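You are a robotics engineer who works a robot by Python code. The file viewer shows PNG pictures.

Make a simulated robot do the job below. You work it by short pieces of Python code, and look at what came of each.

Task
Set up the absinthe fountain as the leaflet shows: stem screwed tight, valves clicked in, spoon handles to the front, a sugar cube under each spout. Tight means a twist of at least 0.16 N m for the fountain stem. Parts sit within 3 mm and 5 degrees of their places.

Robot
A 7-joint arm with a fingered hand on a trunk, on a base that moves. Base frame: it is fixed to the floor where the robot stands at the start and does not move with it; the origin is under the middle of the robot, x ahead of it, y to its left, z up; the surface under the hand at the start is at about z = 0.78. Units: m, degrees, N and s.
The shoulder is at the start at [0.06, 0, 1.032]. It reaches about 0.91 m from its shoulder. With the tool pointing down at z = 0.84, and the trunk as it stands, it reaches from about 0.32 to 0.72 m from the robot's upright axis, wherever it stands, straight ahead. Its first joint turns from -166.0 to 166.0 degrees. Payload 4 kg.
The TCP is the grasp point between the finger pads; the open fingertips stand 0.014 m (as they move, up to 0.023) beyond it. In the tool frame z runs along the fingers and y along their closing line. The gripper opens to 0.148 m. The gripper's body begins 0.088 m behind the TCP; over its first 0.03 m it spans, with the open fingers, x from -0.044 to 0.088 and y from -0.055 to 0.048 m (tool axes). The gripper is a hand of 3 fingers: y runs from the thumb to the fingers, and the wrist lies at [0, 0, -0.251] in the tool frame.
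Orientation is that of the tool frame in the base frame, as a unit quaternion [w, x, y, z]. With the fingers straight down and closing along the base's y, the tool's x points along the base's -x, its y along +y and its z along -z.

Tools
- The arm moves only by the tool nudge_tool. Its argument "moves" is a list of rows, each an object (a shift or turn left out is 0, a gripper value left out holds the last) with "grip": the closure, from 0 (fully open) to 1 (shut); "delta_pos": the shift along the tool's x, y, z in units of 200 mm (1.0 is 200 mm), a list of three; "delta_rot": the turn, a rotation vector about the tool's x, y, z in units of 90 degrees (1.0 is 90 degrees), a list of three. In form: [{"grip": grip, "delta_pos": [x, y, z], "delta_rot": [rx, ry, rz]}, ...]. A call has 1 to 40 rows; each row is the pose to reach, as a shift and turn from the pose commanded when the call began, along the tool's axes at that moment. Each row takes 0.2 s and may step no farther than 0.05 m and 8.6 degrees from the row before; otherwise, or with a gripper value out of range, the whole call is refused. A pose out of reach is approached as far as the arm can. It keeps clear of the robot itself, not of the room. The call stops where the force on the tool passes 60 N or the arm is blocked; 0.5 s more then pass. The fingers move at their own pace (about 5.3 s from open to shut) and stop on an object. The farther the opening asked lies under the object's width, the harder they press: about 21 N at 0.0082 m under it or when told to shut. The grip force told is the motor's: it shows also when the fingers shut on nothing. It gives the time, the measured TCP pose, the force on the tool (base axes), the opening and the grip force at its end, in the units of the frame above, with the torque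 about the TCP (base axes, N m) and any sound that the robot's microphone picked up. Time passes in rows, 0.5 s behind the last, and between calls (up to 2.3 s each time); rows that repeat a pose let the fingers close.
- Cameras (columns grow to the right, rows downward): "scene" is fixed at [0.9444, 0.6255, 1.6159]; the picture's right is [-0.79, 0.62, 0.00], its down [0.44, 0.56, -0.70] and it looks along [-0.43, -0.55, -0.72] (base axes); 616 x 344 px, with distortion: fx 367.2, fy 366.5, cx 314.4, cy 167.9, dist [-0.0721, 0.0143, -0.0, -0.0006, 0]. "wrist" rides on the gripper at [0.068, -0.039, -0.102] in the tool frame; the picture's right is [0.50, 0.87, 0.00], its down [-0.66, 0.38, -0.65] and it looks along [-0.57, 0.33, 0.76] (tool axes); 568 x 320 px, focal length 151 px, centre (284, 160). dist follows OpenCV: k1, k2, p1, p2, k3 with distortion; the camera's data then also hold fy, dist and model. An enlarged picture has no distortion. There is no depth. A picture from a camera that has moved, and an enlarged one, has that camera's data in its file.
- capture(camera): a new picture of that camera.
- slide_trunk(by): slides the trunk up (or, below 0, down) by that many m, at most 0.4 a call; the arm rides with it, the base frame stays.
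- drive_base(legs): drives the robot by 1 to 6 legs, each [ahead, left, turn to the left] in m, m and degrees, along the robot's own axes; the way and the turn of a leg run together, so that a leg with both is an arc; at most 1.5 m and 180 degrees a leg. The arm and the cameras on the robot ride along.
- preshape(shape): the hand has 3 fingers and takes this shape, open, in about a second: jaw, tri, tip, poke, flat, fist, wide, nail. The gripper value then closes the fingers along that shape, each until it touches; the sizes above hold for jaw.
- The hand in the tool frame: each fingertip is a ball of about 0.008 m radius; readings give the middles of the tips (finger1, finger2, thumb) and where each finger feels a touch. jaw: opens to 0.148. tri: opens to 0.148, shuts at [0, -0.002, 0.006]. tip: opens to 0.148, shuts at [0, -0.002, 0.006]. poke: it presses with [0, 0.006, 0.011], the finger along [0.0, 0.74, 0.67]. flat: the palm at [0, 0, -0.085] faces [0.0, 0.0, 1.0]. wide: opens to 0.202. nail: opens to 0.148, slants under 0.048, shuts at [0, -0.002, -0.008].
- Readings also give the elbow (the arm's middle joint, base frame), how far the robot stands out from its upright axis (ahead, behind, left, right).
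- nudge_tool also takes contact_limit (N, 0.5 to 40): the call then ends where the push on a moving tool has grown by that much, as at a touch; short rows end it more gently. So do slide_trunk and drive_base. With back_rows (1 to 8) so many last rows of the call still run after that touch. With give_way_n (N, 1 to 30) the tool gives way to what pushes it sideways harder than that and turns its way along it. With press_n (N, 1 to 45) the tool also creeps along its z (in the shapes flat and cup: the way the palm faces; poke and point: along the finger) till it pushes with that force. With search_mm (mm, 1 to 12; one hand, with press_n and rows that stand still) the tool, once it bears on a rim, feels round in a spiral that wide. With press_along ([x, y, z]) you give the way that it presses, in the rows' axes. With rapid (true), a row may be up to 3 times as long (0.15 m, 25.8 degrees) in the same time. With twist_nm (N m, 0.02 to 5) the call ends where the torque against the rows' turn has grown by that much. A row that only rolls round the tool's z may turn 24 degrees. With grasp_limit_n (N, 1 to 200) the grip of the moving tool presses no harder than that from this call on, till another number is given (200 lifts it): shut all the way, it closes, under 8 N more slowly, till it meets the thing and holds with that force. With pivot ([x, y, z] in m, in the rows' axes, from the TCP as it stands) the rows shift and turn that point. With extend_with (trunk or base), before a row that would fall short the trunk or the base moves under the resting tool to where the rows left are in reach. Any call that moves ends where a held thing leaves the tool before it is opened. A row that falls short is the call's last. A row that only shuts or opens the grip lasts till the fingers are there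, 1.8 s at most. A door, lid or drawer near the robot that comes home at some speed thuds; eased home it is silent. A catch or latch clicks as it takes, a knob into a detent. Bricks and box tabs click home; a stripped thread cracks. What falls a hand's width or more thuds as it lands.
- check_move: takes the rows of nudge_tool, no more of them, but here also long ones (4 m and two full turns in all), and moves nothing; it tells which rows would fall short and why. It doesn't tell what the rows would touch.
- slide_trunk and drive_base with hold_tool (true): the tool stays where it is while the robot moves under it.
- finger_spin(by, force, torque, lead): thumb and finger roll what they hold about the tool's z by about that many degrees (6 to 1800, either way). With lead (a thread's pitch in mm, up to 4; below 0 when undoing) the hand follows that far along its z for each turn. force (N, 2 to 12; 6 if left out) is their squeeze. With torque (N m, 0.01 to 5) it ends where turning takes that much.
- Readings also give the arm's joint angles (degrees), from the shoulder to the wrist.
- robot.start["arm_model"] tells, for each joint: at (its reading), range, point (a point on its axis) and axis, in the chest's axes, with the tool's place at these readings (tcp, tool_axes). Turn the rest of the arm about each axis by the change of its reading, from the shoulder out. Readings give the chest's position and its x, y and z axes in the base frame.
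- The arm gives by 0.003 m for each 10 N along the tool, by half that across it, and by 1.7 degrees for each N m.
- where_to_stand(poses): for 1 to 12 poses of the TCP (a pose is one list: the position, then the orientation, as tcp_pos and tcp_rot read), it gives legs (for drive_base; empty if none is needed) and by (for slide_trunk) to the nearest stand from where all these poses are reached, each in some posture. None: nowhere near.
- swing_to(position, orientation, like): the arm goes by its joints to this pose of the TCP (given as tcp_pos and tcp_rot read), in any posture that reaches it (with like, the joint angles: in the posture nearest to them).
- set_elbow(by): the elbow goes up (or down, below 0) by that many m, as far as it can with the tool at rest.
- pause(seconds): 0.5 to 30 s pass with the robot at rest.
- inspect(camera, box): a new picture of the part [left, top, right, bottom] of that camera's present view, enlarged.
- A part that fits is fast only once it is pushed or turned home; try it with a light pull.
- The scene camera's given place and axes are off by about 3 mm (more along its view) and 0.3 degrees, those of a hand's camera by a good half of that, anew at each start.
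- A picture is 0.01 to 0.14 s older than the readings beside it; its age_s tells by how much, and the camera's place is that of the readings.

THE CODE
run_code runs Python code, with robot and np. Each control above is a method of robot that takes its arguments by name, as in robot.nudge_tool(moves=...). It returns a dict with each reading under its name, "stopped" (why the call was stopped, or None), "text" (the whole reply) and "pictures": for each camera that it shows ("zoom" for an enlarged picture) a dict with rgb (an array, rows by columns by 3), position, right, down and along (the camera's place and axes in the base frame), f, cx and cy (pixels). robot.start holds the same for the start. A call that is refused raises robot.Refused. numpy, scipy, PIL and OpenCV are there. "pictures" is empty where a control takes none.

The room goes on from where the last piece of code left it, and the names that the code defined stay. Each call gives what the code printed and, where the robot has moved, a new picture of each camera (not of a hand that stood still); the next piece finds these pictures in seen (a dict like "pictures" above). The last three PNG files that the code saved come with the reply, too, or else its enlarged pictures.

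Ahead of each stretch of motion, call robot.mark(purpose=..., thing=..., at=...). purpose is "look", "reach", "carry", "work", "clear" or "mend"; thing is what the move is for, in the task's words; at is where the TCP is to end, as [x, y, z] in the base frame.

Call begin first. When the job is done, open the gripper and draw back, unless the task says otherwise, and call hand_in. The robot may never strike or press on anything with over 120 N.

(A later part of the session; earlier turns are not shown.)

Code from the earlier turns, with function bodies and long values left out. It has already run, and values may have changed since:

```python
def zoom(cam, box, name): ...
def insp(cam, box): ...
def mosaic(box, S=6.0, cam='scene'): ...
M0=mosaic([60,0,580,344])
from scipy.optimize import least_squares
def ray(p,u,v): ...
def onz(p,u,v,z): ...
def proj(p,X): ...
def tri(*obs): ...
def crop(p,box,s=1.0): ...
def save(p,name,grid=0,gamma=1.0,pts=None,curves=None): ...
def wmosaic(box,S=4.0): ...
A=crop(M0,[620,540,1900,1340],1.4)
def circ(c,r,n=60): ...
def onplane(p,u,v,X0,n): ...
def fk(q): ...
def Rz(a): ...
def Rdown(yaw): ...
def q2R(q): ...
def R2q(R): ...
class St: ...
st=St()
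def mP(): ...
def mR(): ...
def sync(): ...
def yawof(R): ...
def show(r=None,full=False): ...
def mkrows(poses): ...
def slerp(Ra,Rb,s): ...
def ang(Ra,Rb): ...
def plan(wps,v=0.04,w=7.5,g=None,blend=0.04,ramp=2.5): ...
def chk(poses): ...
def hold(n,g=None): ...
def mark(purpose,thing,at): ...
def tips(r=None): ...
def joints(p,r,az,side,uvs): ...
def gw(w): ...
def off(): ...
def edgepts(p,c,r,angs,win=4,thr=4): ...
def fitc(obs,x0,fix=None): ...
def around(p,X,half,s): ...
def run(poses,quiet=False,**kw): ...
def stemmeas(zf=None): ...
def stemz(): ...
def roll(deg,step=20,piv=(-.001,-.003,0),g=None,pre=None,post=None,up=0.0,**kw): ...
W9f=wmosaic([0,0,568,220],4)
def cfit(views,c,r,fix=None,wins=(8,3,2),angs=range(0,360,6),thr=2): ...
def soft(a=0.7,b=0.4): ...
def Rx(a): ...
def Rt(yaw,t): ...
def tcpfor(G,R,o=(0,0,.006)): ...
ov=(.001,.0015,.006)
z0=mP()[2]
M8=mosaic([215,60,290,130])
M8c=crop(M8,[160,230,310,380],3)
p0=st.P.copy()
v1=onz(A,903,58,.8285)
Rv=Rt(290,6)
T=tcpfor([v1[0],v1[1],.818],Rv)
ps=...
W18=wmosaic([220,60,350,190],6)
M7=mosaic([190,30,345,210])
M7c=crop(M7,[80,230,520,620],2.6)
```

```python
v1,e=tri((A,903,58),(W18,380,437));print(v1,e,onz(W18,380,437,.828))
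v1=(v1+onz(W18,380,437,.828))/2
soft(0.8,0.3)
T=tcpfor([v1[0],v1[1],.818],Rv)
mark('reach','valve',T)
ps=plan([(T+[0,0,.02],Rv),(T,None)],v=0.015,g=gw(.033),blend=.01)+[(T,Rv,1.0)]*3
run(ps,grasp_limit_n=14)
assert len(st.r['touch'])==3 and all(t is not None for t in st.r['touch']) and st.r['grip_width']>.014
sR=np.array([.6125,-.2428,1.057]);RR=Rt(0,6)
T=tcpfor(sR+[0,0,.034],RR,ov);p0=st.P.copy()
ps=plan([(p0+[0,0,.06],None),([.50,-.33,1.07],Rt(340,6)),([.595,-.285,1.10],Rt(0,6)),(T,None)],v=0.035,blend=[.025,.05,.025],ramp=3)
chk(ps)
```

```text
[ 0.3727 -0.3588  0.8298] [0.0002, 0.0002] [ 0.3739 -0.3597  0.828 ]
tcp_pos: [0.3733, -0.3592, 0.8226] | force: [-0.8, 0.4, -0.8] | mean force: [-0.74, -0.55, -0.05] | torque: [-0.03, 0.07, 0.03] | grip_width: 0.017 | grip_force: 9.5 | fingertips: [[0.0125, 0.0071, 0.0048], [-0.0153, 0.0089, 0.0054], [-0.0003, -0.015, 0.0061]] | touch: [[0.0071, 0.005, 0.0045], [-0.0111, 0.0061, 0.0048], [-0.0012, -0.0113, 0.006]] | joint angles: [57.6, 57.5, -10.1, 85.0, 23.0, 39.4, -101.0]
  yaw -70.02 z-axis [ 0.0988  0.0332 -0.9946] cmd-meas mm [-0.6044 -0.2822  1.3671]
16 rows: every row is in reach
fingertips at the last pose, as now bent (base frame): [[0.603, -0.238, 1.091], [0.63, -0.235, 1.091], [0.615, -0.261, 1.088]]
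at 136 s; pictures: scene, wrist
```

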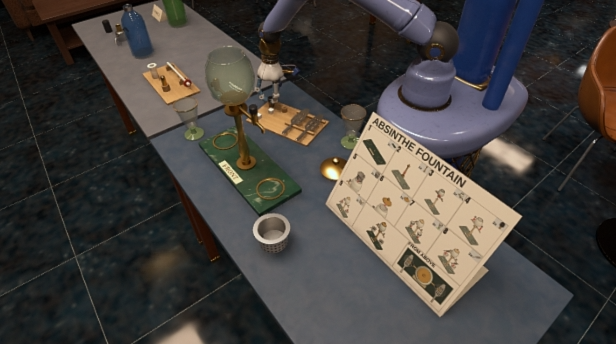

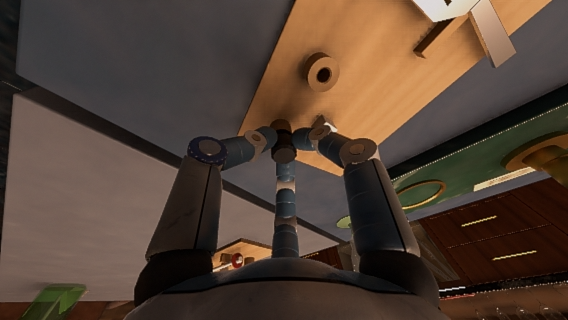

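```python
T=tcpfor(sR+[0,0,.034],RR,(-.001,0,.006))
ps=plan([(p0+[0,0,.06],None),([.50,-.33,1.07],Rt(340,6)),([.595,-.285,1.10],Rt(0,6)),(T,None)],v=0.035,blend=[.025,.05,.025],ramp=3)
mark('carry','valve',T-[0,0,.025])
run(ps)
M8=mosaic([190,40,265,110]);M8c=around(M8,sR+[0,0,.02],100,4);W17=wmosaic([220,60,350,190],6)
save(M8c,'a.png',100,0.8,pts=[sR]);save(W17,'b.png',50,0.6,pts=[sR])
```

```text
tcp_pos: [0.6127, -0.2439, 1.0972] | force: [-0.3, 0.1, 0.3] | torque: [0.0, 0.01, -0.02] | grip_width: 0.0171 | grip_force: 14.1 | fingertips: [[0.0125, 0.0071, 0.0048], [-0.0158, 0.0078, 0.0063], [-0.0003, -0.015, 0.0061]] | touch: [[0.0057, 0.0058, 0.005], [-0.012, 0.005, 0.0046], [-0.001, -0.0116, 0.0059]] | joint angles: [37.8, 56.5, 0.5, 33.3, 4.4, 94.1, -127.3]
  yaw -0.11 z-axis [-0.0019  0.1098 -0.994 ] cmd-meas mm [-1.2     0.4728 -0.2329]
at 140 s; pictures: scene, wrist, a.png, b.png
```

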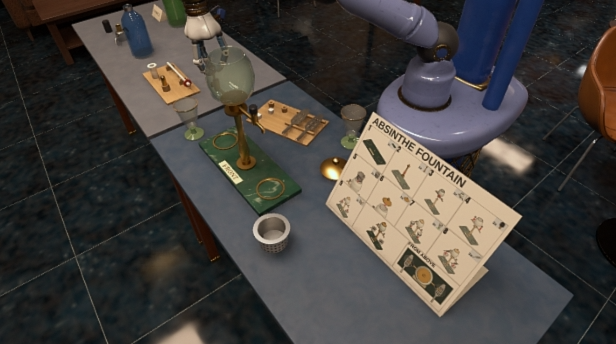

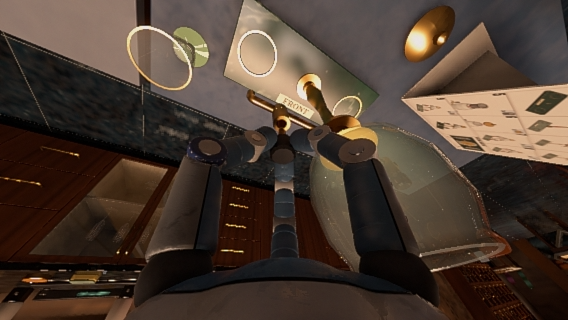

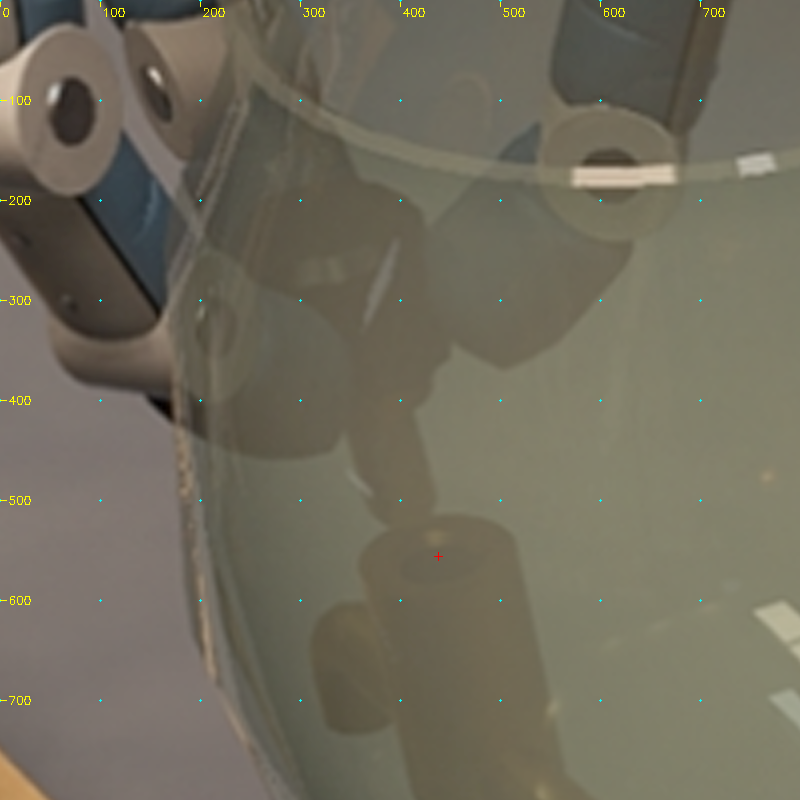

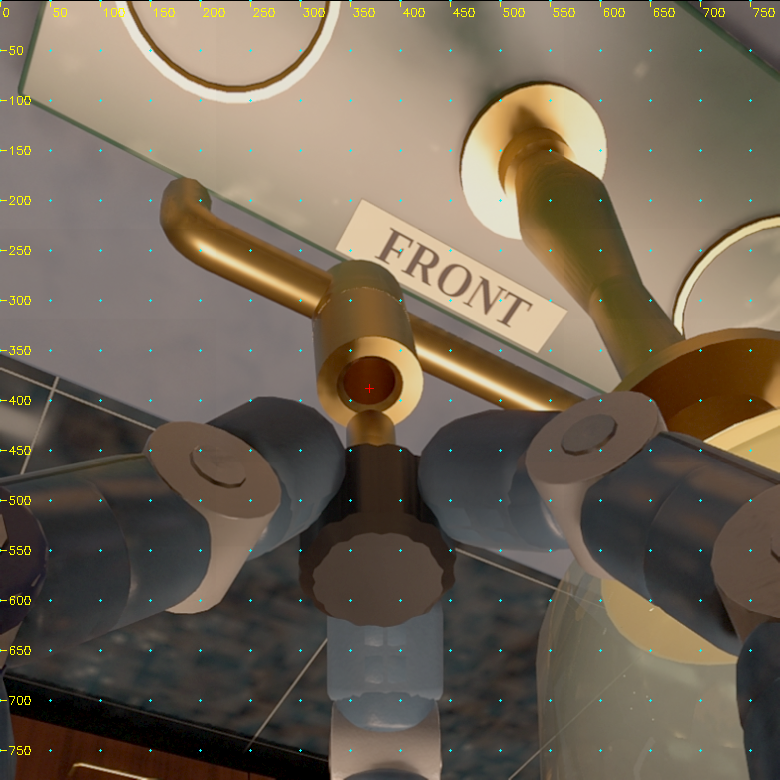

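```python
so,e1=tri((M8c,437,553),(W17,369,384));pt,e2=tri((M8c,403,511),(W17,371,428));kt,e3=tri((M8c,336,218),(W17,377,580))
print(so,e1,pt,e2,kt,e3,(so-pt)*1000,(kt-pt)*1000)
W19=wmosaic([110,0,300,110],5)
gR,e=cfit([W19,M0],[.6707,-.4048,.910],.0405,wins=(3,2));print(gR,e)
gRf,e=cfit([W19,M0,W9f],[.6714,-.4023,.783],.034,wins=(4,2));print(gRf,e)
save(W19,'a.png',0,0.8,curves=[circ(gR[:3],gR[3]),circ(gRf[:3],gRf[3])])
```

```text
[ 0.6121 -0.2433  1.057 ] [0.0002, 0.0002] [ 0.6156 -0.2417  1.0646] [0.0002, 0.0002] [ 0.616  -0.2432  1.1018] [0.0007, 0.0007] [-3.4757 -1.602  -7.6716] [ 0.4567 -1.485  37.1662]
[ 0.6714 -0.4042  0.9103  0.0406] 8e-05
[ 0.6711 -0.4041  0.7829  0.0338] 0.00011
at 140 s; pictures: a.png
```

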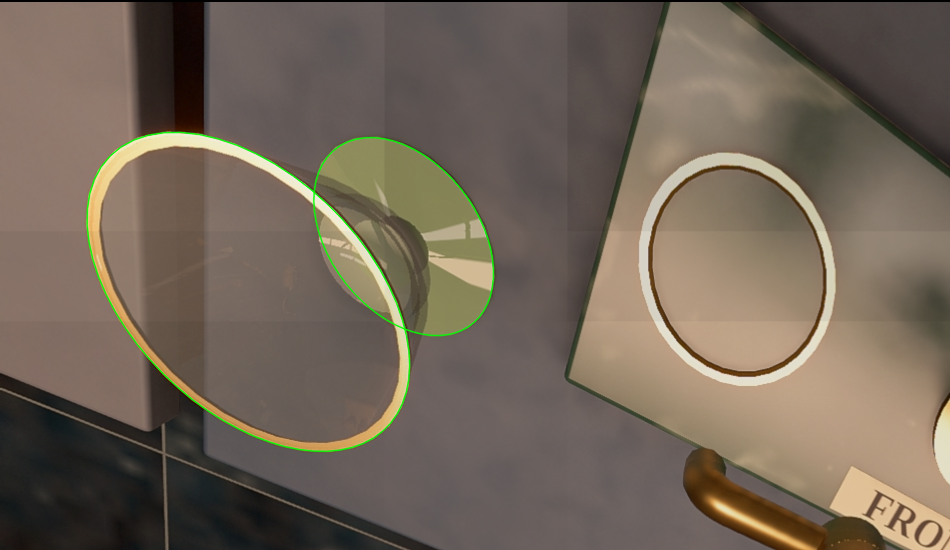

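```python
p0=st.P.copy();dv=np.array([-.0034,-.0012,0]);z0=mP()[2]
mark('work','valve',p0+dv+[0,0,-.025])
ps=plan([(p0+dv+[0,0,-.002],None),(p0+dv+[0,0,-.027],None)],v=0.0035,ramp=1,blend=.001)
run(ps,contact_limit=5);print(mP()[2]-z0)
W17=wmosaic([220,60,350,190],6);save(crop(W17,[130,150,630,650]),'b.png',50,0.6)
```

```text
tcp_pos: [0.609, -0.2448, 1.0706] | force: [0.4, 0.3, 3.5] | torque: [0.01, -0.01, -0.02] | grip_width: 0.0171 | grip_force: 14.2 | fingertips: [[0.0125, 0.0071, 0.0048], [-0.0144, 0.0079, 0.0052], [-0.0003, -0.015, 0.0061]] | touch: [[0.0066, 0.0043, 0.0054], [-0.0127, 0.0048, 0.0043], [-0.0012, -0.0123, 0.0055]] | joint angles: [38.2, 54.8, 0.6, 40.9, 4.3, 88.0, -128.1]
  yaw -0.11 z-axis [ 0.0001  0.1058 -0.9944] cmd-meas mm [-0.9     0.1728 -0.6329]
-0.026599999999999957
at 142 s; pictures: scene, wrist, b.png
```

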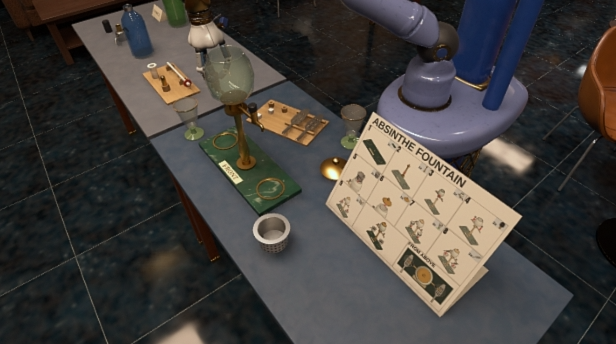

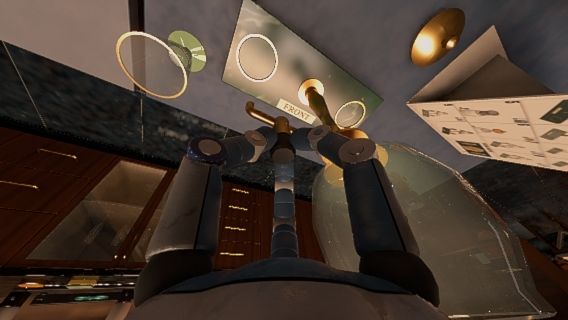

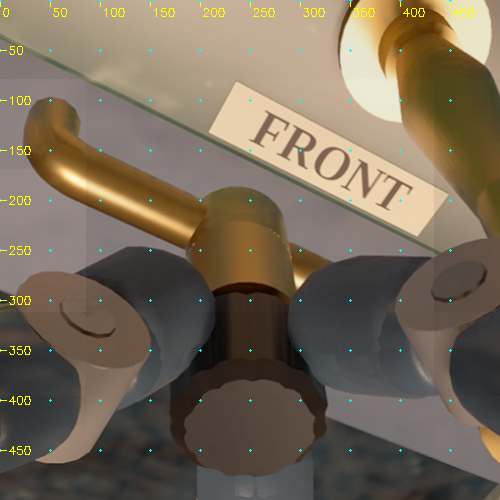

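```python
p0=st.P.copy()
mark('work','valve',p0+[0,0,-.003])
ps=[(p0+[0,0,-.001*i],st.R,None) for i in range(1,9)]
run(ps,contact_limit=11);print(mP()[2]-z0)
```

```text
tcp_pos: [0.6113, -0.2449, 1.0696] | force: [0.1, 1.3, 1.7] | torque: [0.0, -0.01, 0.0] | grip_width: 0.018 | grip_force: 13.9 | fingertips: [[0.0125, 0.0071, 0.0048], [-0.0144, 0.0079, 0.0052], [-0.0003, -0.015, 0.0061]] | touch: [[0.0069, 0.0046, 0.0051], [-0.0129, 0.0051, 0.0051], [-0.0007, -0.0103, 0.0057]] | joint angles: [38.2, 54.6, 0.7, 41.6, 4.3, 87.3, -128.2] | heard: snap | stopped in row 8: the force on the tool changed by as much as was asked; the commanded pose now lies on the row's line, as far along as the tool got
  yaw 0.11 z-axis [ 0.0039  0.1038 -0.9946] cmd-meas mm [-3.2     0.2728 -0.0079]
-0.027599999999999847
at 144 s; pictures: scene, wrist
```

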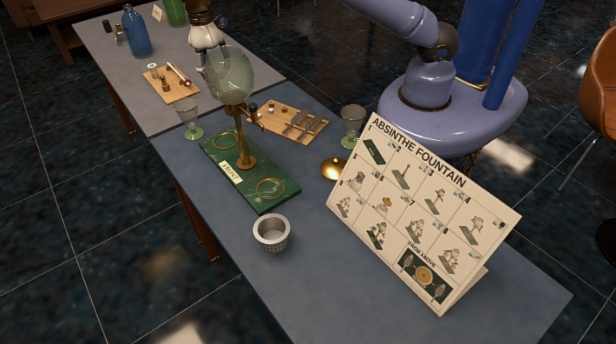

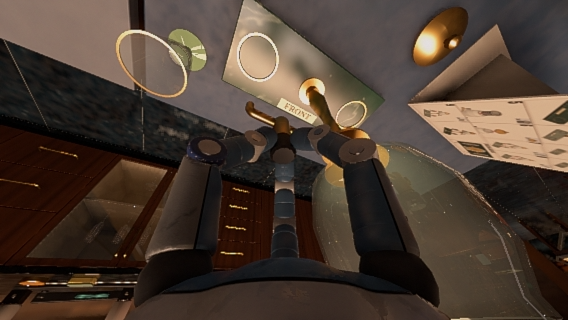

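```python
def bowlview(name='a.png'):
    M=mosaic([190,30,300,150]);Mc=crop(M,[80,230,520,640],2.6)
    save(Mc,name,100,0.7,pts=[[.6092,-.0428,1.057],[.6119,-.2422,1.057],onz(M7c,930,1001,1.018)]);return Mc
M9c=bowlview()
```

```text
at 144 s; pictures: a.png
```

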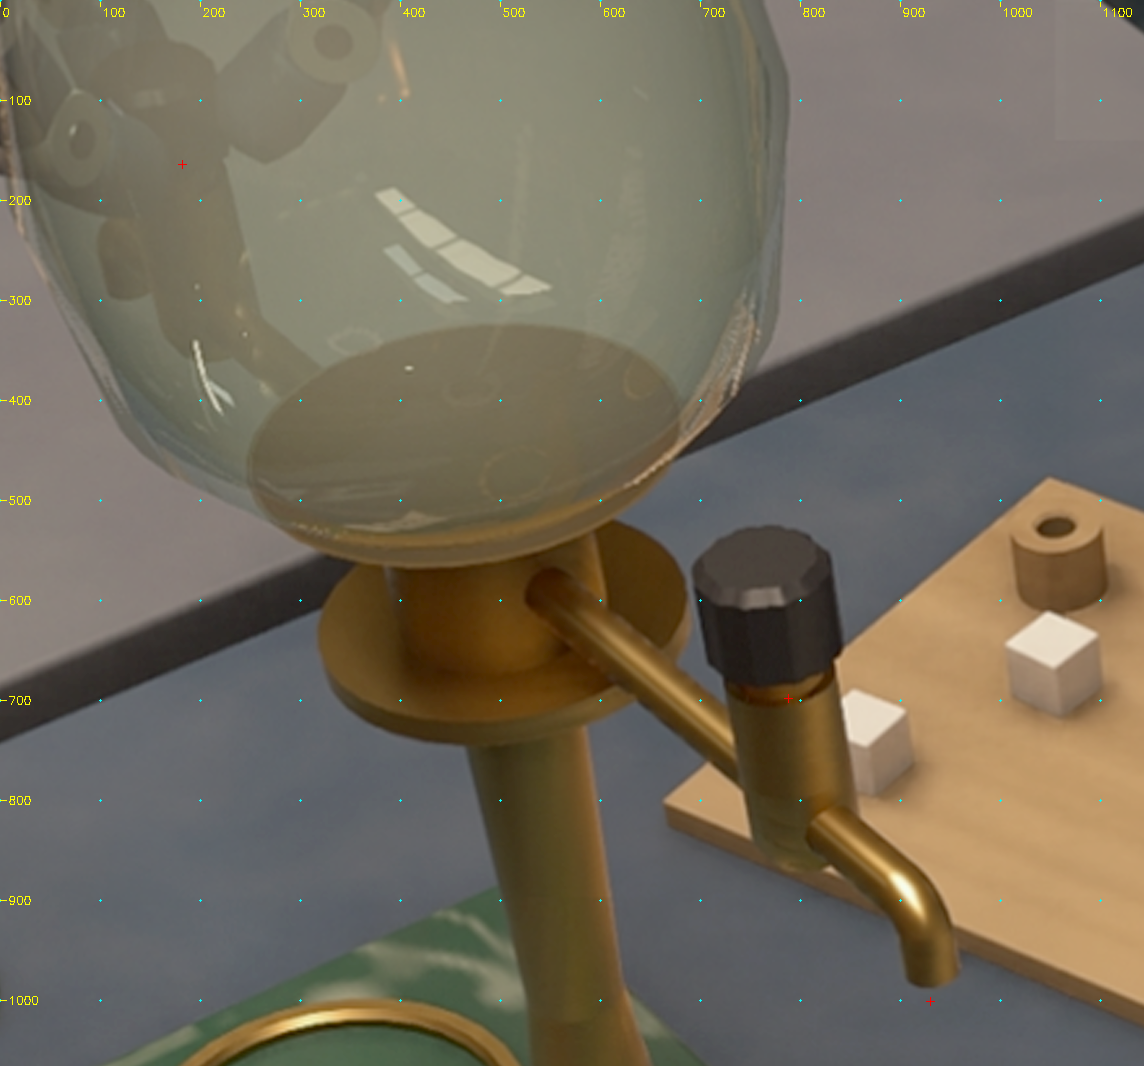

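```python
p0=st.P.copy()
mark('work','valve',p0+[0,0,.006])
ps=[(p0+np.array([-.0006,.0012,.0062])*s,st.R,None) for s in (.25,.5,.75,1,1,1)]
run(ps);M9c=bowlview()
```

```text
tcp_pos: [0.6097, -0.2443, 1.0729] | force: [-0.3, 3.8, -2.9] | mean force: [-0.08, 2.35, -3.07] | torque: [-0.03, -0.02, 0.02] | grip_width: 0.0175 | grip_force: 14.0 | fingertips: [[0.0125, 0.0071, 0.0048], [-0.0158, 0.008, 0.0055], [-0.0003, -0.015, 0.0061]] | touch: [[0.0074, 0.0052, 0.0043], [-0.012, 0.0046, 0.005], [-0.001, -0.0107, 0.0062]] | joint angles: [38.2, 54.2, 0.7, 41.8, 4.2, 87.6, -128.0]
  yaw 0.00 z-axis [ 0.002   0.1018 -0.9948] cmd-meas mm [-2.2     0.8728  2.8921]
at 146 s; pictures: scene, wrist, a.png
```

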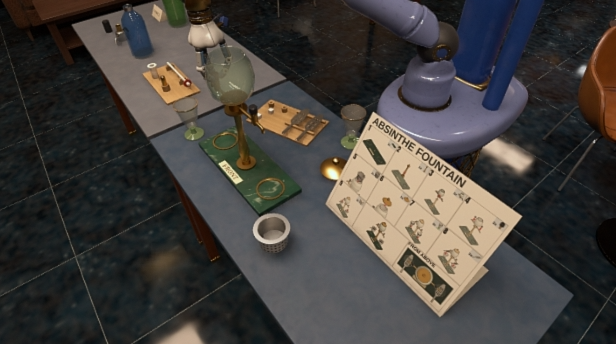

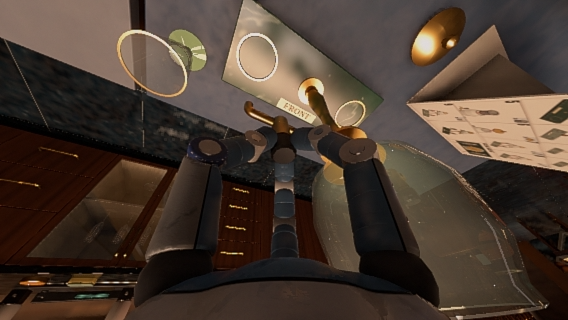

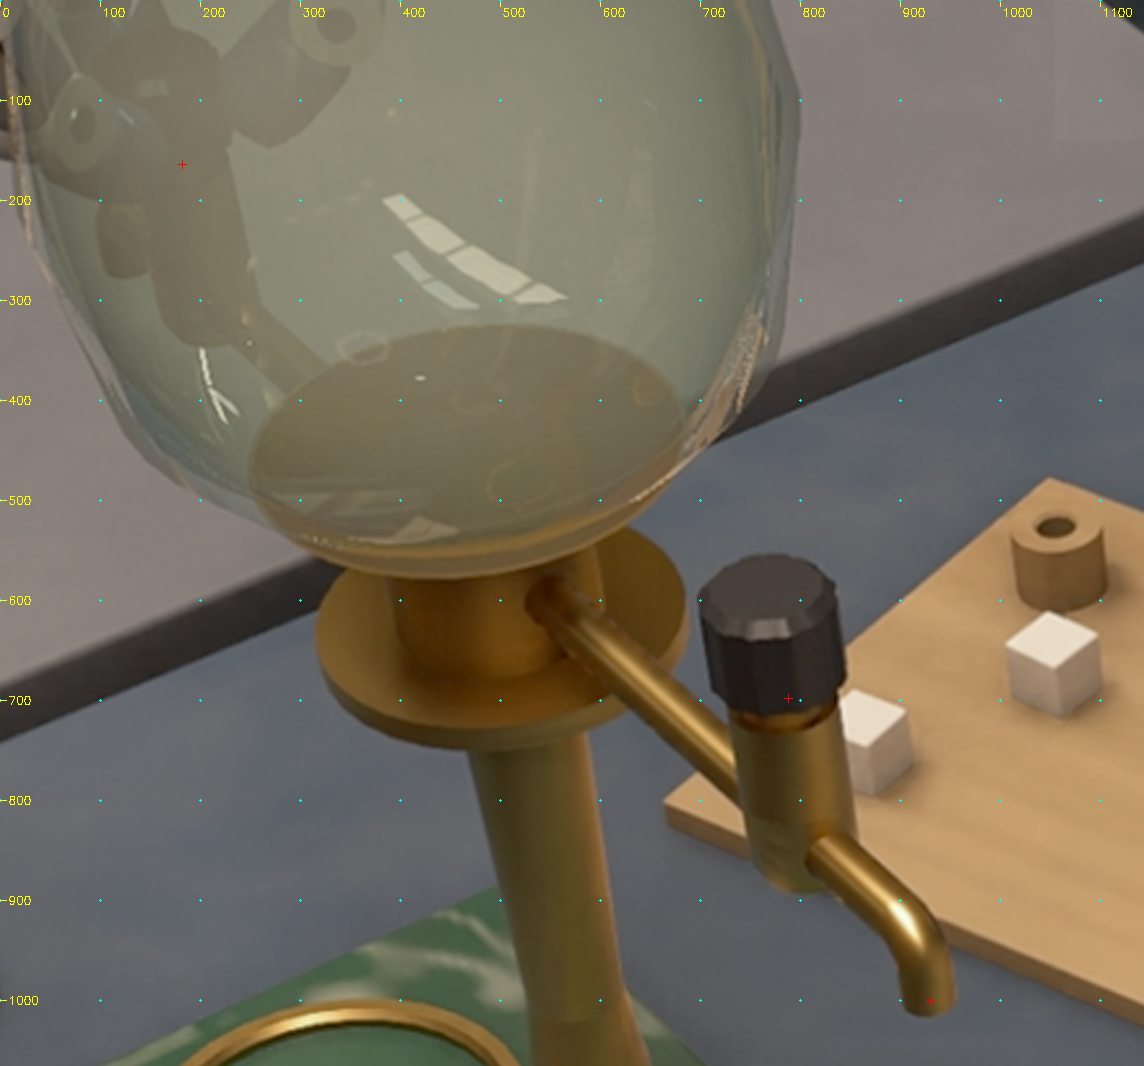

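```python
p0=st.P.copy();bk=np.array([.6977,.137,.8425])
Rb=Rdown(-40)
ps=plan([(p0+[0,-.002,.026],None),([.575,-.295,1.11],None),([.42,-.24,1.11],Rdown(-10)),([.45,.02,1.10],Rdown(-25)),([.68,.135,1.04],Rb),([bk[0],bk[1],.95],None),([bk[0],bk[1],.885],None)],v=0.04,blend=[.008,.03,.08,.08,.05,.03],ramp=3)
ps=hold(1,gw(.036))+[(P,R,gw(.036) if i<4 else gw(.114)) for i,(P,R,g) in enumerate(ps)]
chk(ps)
mark('reach','ice basket',bk+[0,0,.006])
run(ps)
W20=wmosaic([160,40,410,200],4);M10=mosaic([235,195,310,270])
bf,e=cfit([W20,M10],[.6977,.137,.8444],.0469,wins=(5,2));print(bf,e)
save(W20,'a.png',100,0.8,curves=[circ(bf[:3],bf[3])])
save(crop(W9f,[150,0,620,280],2),'b.png',0,0.7,curves=[circ([.6977,.137,z],.0469) for z in (.8444,.8414)])
```

```text
26 rows: every row is in reach
fingertips at the last pose, as now bent (base frame): [[0.695, 0.149, 0.878], [0.717, 0.132, 0.877], [0.69, 0.124, 0.877]]
tcp_pos: [0.6997, 0.1365, 0.8836] | force: [0.5, 0.7, -0.8] | torque: [0.03, 0.0, -0.02] | grip_width: 0.1131 | grip_force: 0.0 | fingertips: [[0.0562, 0.0323, 0.0059], [-0.0562, 0.0328, 0.0061], [-0.0003, -0.0647, 0.006]] | joint angles: [1.7, 57.5, 7.5, 70.6, -8.0, 52.5, -42.8]
  yaw -39.99 z-axis [-0.0019  0.0007 -1.    ] cmd-meas mm [-2.   0.5  1.4]
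[0.6976 0.1367 0.8443 0.0469] 7e-05
at 152 s; pictures: scene, wrist, a.png, b.png
```

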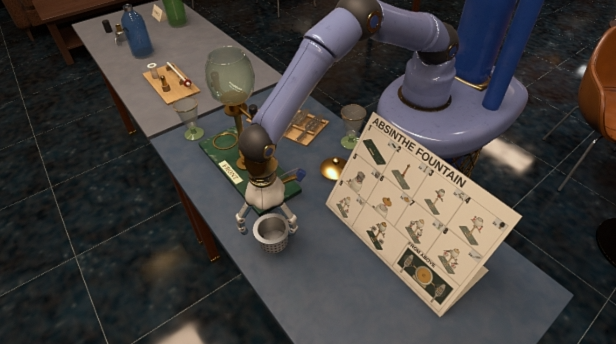

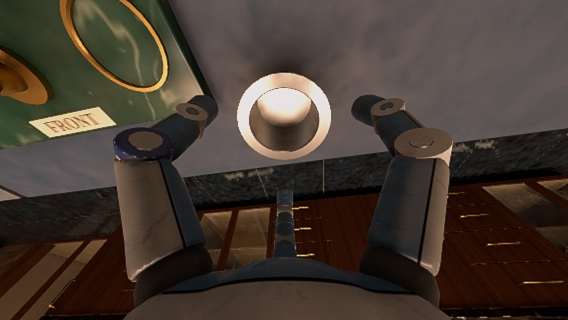

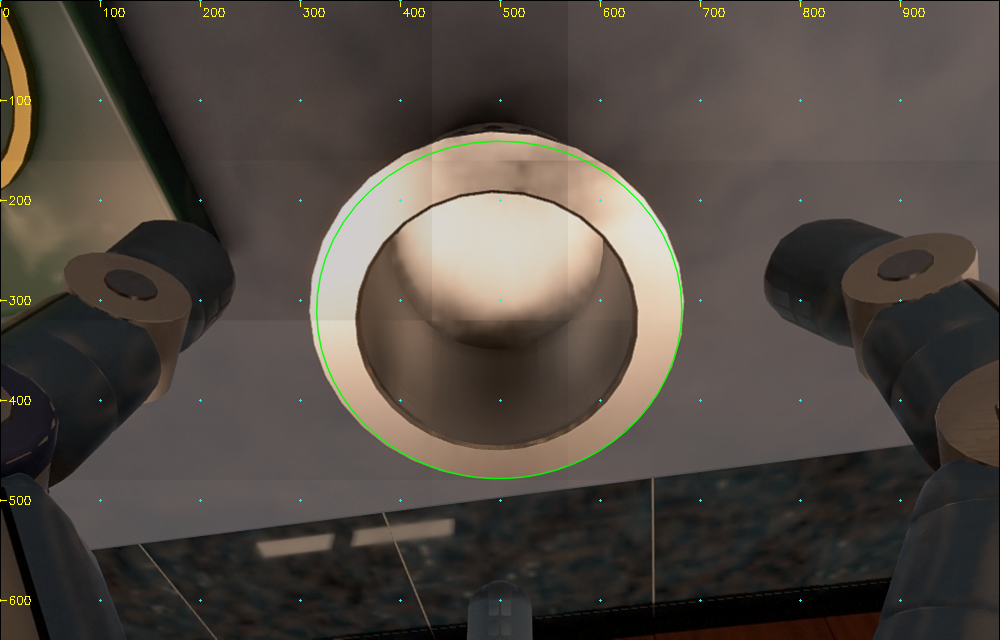

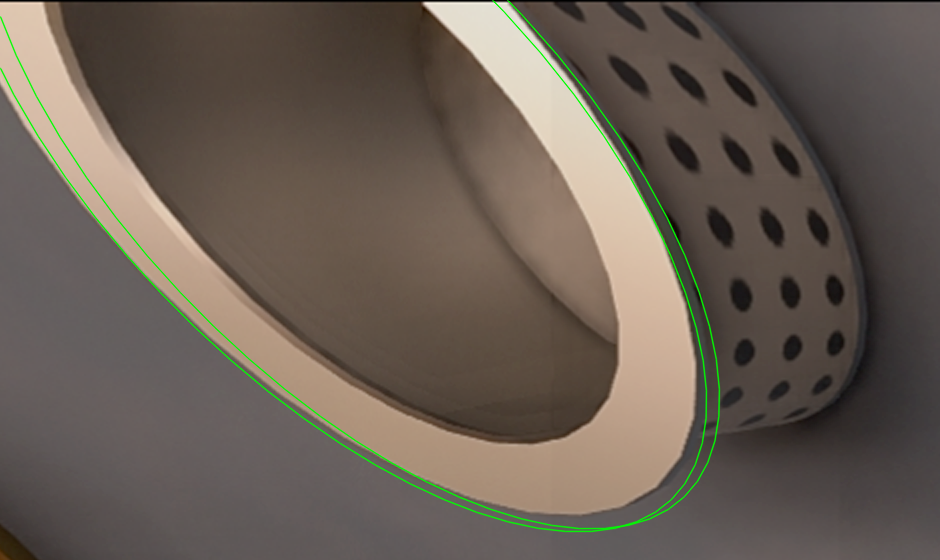

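```python
bw,e=cfit([W20],[.6966,.1365,.8455],.047,{3:.047},wins=(10,3,2));print(bw,e)
soft(0.7,0.3)
c=(bw[:3]*.6+bf[:3]*.4)
T=np.array([c[0],c[1],c[2]-.002+.006])
mark('reach','ice basket',T)
ps=plan([(T+[0,0,.015],Rb),(T,None)],v=0.015,g=gw(.104),blend=.01)
run(ps)
M10=mosaic([225,180,310,270]);W20=wmosaic([130,60,440,240],3.5)
save(crop(M10,[0,60,510,480],2),'a.png',0,0.7,pts=tips());save(W20,'b.png',0,0.8)
```

```text
[0.6957 0.1364 0.8464 0.047 ] 6e-05
tcp_pos: [0.6983, 0.1366, 0.8487] | force: [-1.6, 0.8, -0.6] | torque: [-0.02, 0.0, -0.03] | grip_width: 0.1022 | grip_force: 0.1 | fingertips: [[0.051, 0.0298, 0.0054], [-0.0532, 0.0301, 0.0067], [-0.0004, -0.0597, 0.0061]] | joint angles: [1.5, 61.0, 7.2, 70.3, -8.3, 49.3, -42.6]
  yaw -39.99 z-axis [-0.0019  0.0007 -1.    ] cmd-meas mm [-1.8356 -0.0444  0.8524]
at 154 s; pictures: scene, wrist, a.png, b.png
```

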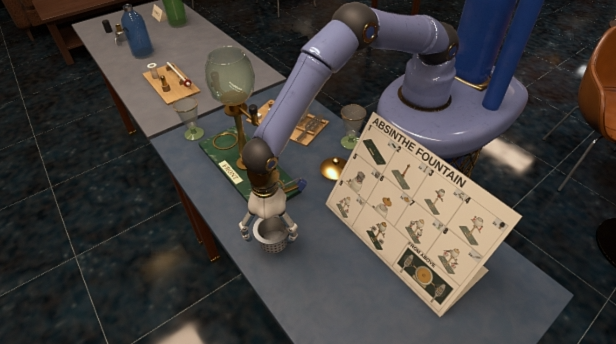

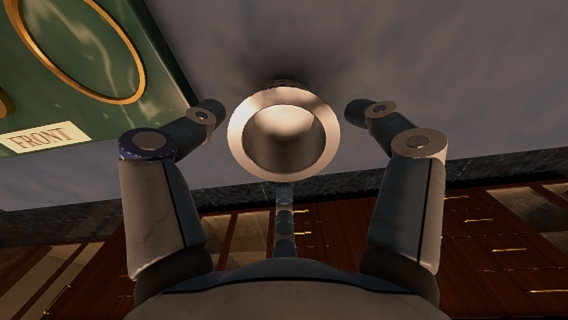

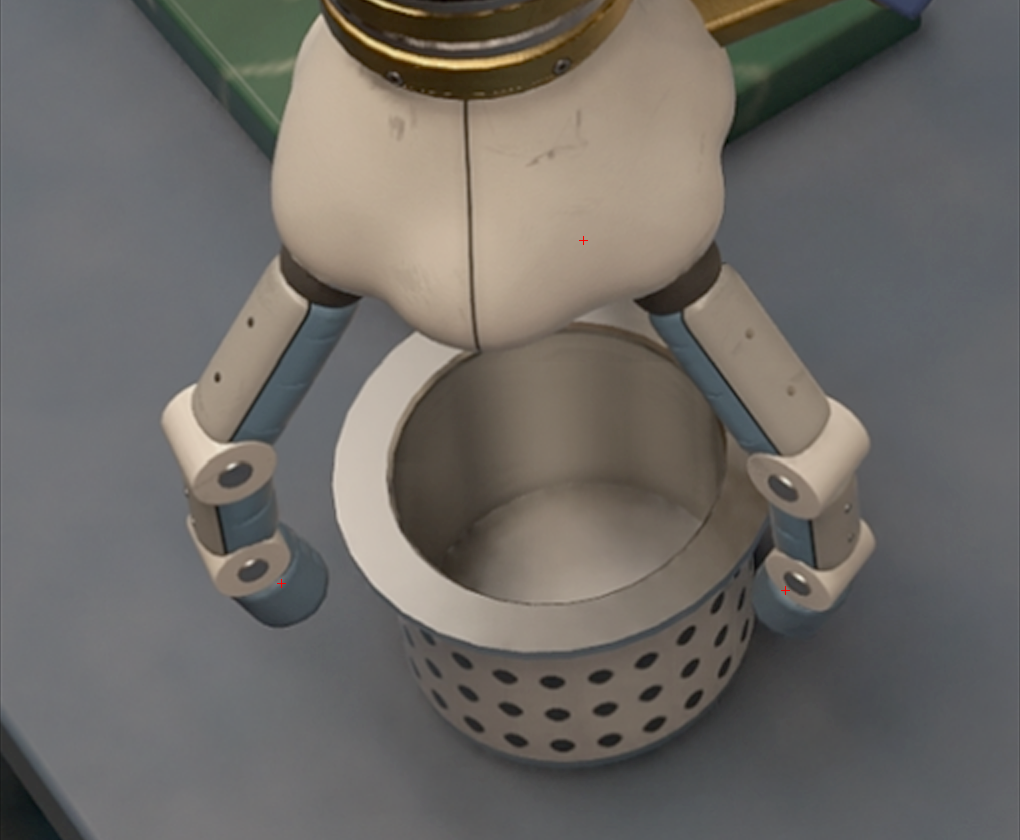

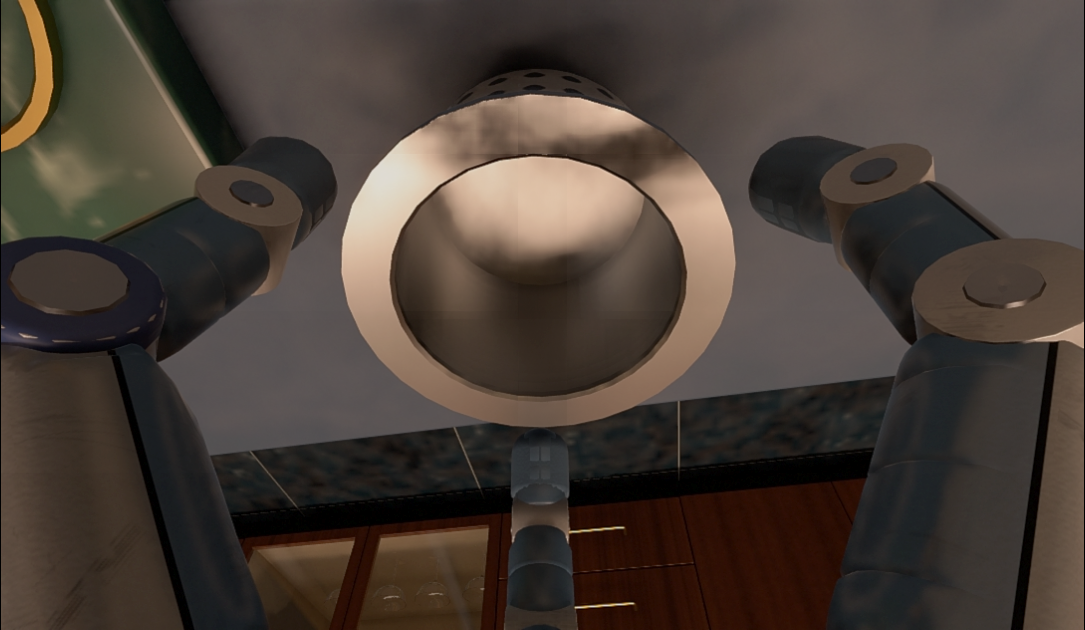

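```python
def intool(X): return mR().T@(np.array(X)-mP())
bw,e=cfit([W20],bw[:3],.047,{3:.047},wins=(10,3,2));print(bw,e,intool(bw[:3]))
mark('reach','ice basket',st.P)
run(hold(3,1.0),grasp_limit_n=10)
W21=wmosaic([130,60,440,240],3.5)
bw,e=cfit([W21],bw[:3],.047,{3:.047},wins=(10,3,2));print(bw,e,intool(bw[:3]))
save(W21,'b.png',0,0.8,curves=[circ(bw[:3],bw[3])])
```

```text
[0.6958 0.1369 0.8435 0.047 ] 6e-05 [ 0.0021 -0.0014  0.0052]
tcp_pos: [0.6984, 0.1365, 0.8488] | force: [0.4, -0.2, 0.0] | mean force: [-0.18, 0.01, -0.21] | torque: [0.0, -0.03, 0.0] | grip_width: 0.087 | grip_force: 10.2 | fingertips: [[0.0429, 0.0248, 0.0055], [-0.0449, 0.0249, 0.0052], [-0.0003, -0.0517, 0.006]] | touch: [[0.0378, 0.0235, 0.0061], [-0.0407, 0.0215, 0.0063], [0.0015, -0.0468, 0.0053]] | joint angles: [1.5, 61.0, 7.2, 70.3, -8.3, 49.3, -42.6]
  yaw -39.99 z-axis [-0.0019  0.0007 -1.    ] cmd-meas mm [-1.9356  0.0556  0.7524]
[0.6966 0.1363 0.8436 0.047 ] 7e-05 [ 0.0013 -0.0013  0.0052]
at 155 s; pictures: scene, wrist, b.png
```

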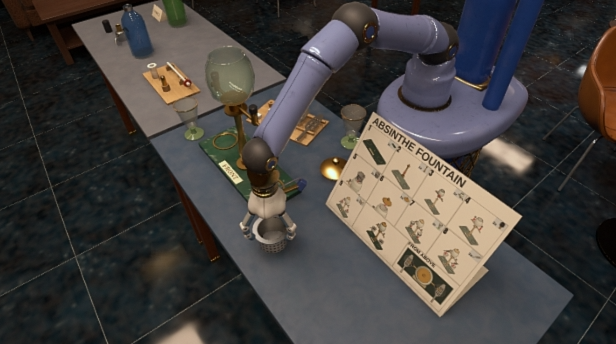

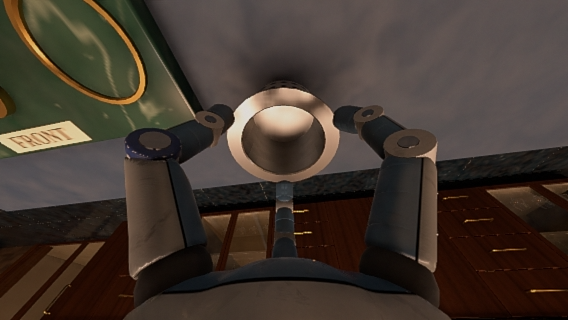

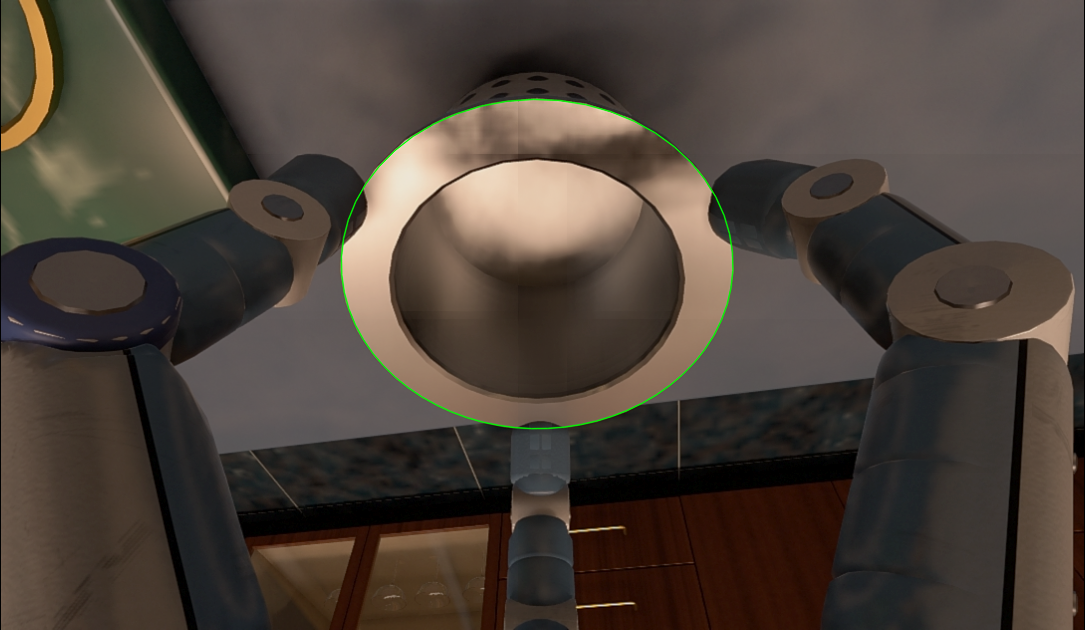

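```python
p0=st.P.copy();ax=np.array([.6112,-.1430])
T=np.array([ax[0]+.001,ax[1],1.258])
ps=plan([(p0+[0,0,.10],None),([.62,.05,1.265],None),(T,None)],v=0.035,blend=[.05,.06],ramp=3)
t=robot.check_move(moves=mkrows(ps))['text'];print(t)
if t.startswith('every row'):
    mark('carry','ice basket',[ax[0],ax[1],1.187])
    run(ps)
    M11=mosaic([180,0,280,100]);W22=wmosaic([130,30,440,240],3.5)
    bw,e=cfit([W22],mP()+mR()@[.0013,-.0013,.0052],.047,{3:.047},wins=(10,3,2));print(bw,e,intool(bw[:3]))
    save(crop(M11,[0,0,600,600],1.6),'a.png',0,0.7,curves=[circ(bw[:3],.047),circ(bw[:3]-[0,0,.0637],.038),circ([ax[0],ax[1],1.178],.0455)])
    save(W22,'b.png',0,0.8,curves=[circ(bw[:3],bw[3]),circ([ax[0],ax[1],1.178],.0455)])
```

```text
every row is in reach
fingertips at the last pose, as now bent (base frame): [[0.596, -0.097, 1.251], [0.663, -0.153, 1.251], [0.579, -0.183, 1.251]]
tcp_pos: [0.6131, -0.1389, 1.2563] | force: [-1.0, -0.3, 0.0] | torque: [0.02, -0.02, 0.02] | grip_width: 0.0458 | grip_force: 0.0 | fingertips: [[0.0255, 0.0132, 0.0059], [-0.0262, 0.0156, 0.0059], [-0.0003, -0.0329, 0.0062]] | joint angles: [28.6, 43.1, 5.9, 29.2, -4.2, 107.9, -75.6] | stopped in row 21: the held thing left the tool; the commanded pose is now the measured one
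  yaw -39.99 z-axis [-0.0012  0.0026 -1.    ] cmd-meas mm [-0.7377 -0.084   1.8457]
[ 0.6115 -0.1369  1.2526  0.047 ] 0.0001 [0.0024 0.0005 0.0037]
at 161 s; pictures: scene, wrist, a.png, b.png
```

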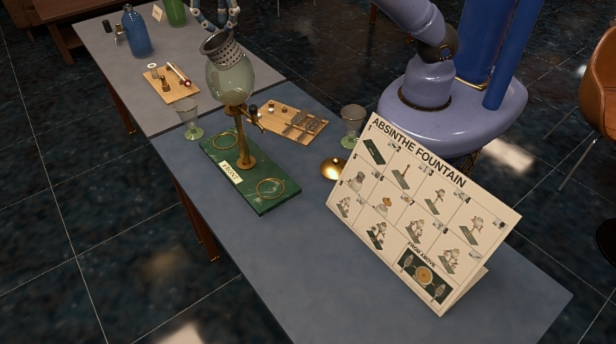

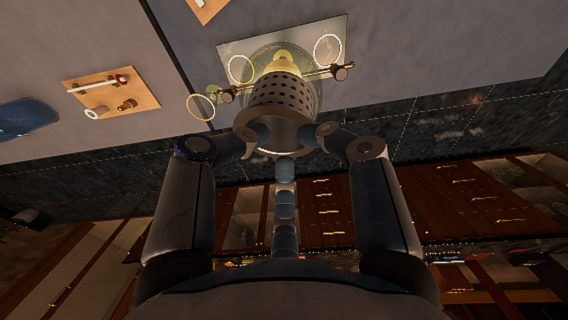

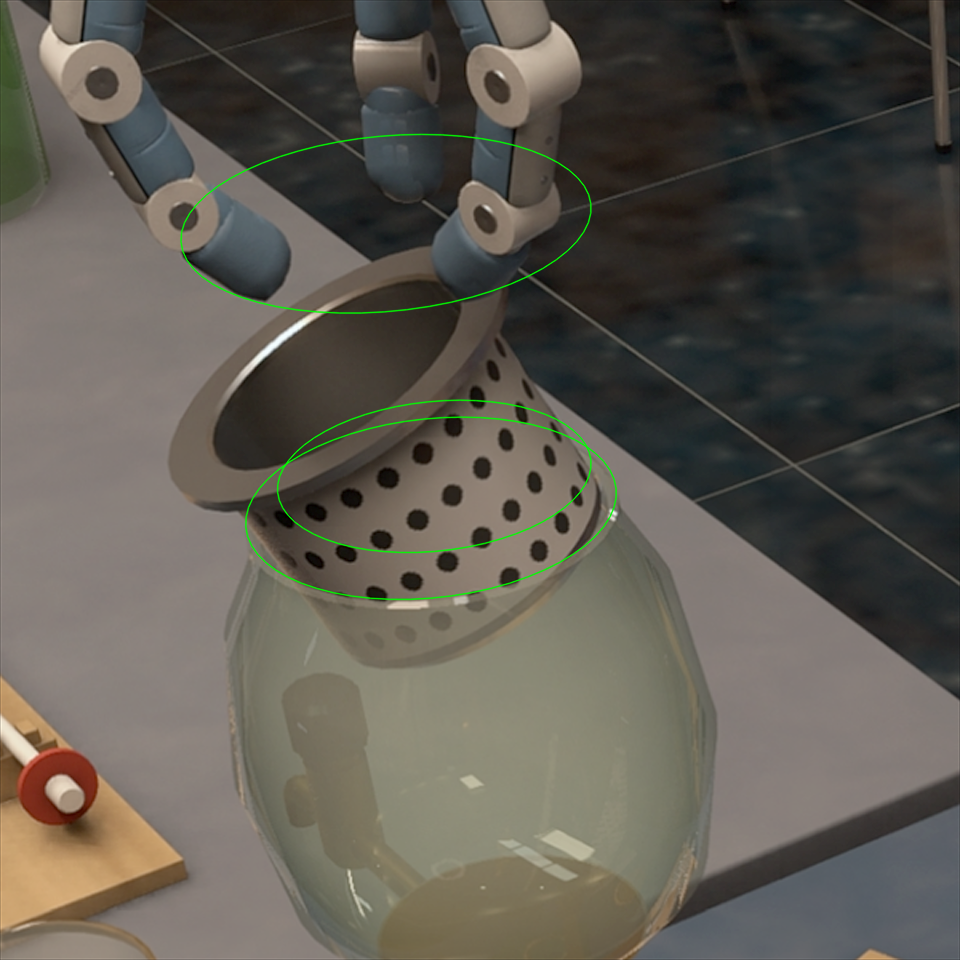

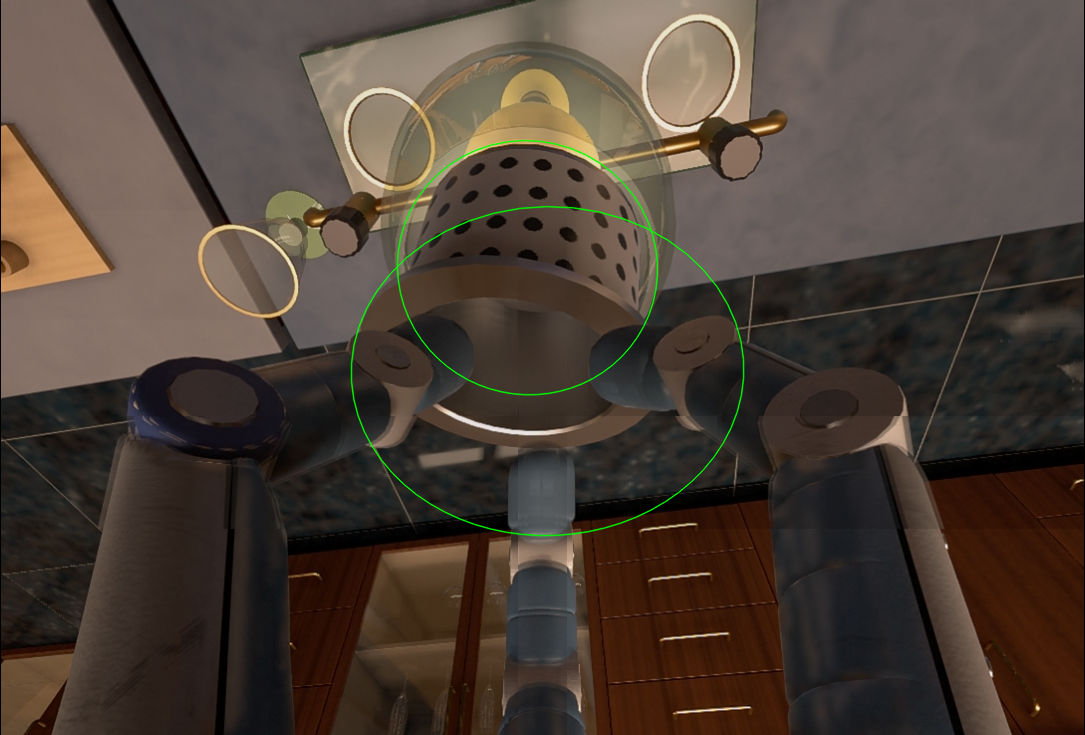

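```python
M12=mosaic([180,0,300,150]);W23=wmosaic([130,30,440,240],3.5);M12c=crop(M12,[0,0,600,600],1.6)
def frame(n):
    n=np.array(n,float);n/=np.linalg.norm(n);a=np.cross([0,1,0],n);a/=np.linalg.norm(a);return a,np.cross(n,a),n
def circ3(c,n,r,k=60):
    a,b,n=frame(n);t=np.linspace(0,2*np.pi,k);return np.array(c)+r*(np.cos(t)[:,None]*a+np.sin(t)[:,None]*b)
def fit3(obs,x0):
    def res(x):
        c=x[:3];n=frame([x[3],x[4],1])[2];o=[]
        for p,pts,r,h in obs:
            uv=proj(p,circ3(c+n*h,n,r,720))
            for q in pts: o.append(np.min(np.linalg.norm(uv-np.array(q),axis=1))/p['f']*np.linalg.norm(c-p['position']))
        return o
    s=least_squares(res,x0,x_scale=[.01,.01,.01,.2,.2],diff_step=1e-4);return s.x[:3],frame([s.x[3],s.x[4],1])[2],np.abs(s.fun).max()
obs=[(M12c,[(168,462),(210,500),(300,305),(400,252),(400,412),(300,478),(220,372)],.047,0),
     (M12c,[(213,440),(245,470),(400,281),(459,315),(350,428),(290,333)],.0357,0),
     (W23,[(530,267),(535,448),(420,283),(640,315),(440,428)],.047,0),
     (M12c,[(400,667),(500,632),(598,495)],.038,-.0637),(W23,[(525,146)],.038,-.0637)]
bc3,bn,e=fit3(obs,[.63,-.15,1.23,.45,-.1]);print(bc3,bn,e,np.degrees(np.arccos(bn[2])),np.degrees(np.arctan2(bn[1],bn[0])))
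cv=[circ3(bc3,bn,.047),circ3(bc3-bn*.0637,bn,.038),circ([ax[0],ax[1],1.178],.0425)]
save(M12c,'a.png',0,0.7,curves=cv);save(W23,'b.png',0,0.8,curves=cv)
print('bottom centre',bc3-bn*.0637)
```

```text
[ 0.626  -0.1484  1.2166] [ 0.3418 -0.1914  0.9201] 0.003754169805960799 23.06079009515003 -29.245143011437726
bottom centre [ 0.6042 -0.1362  1.158 ]
at 161 s; pictures: a.png, b.png
```

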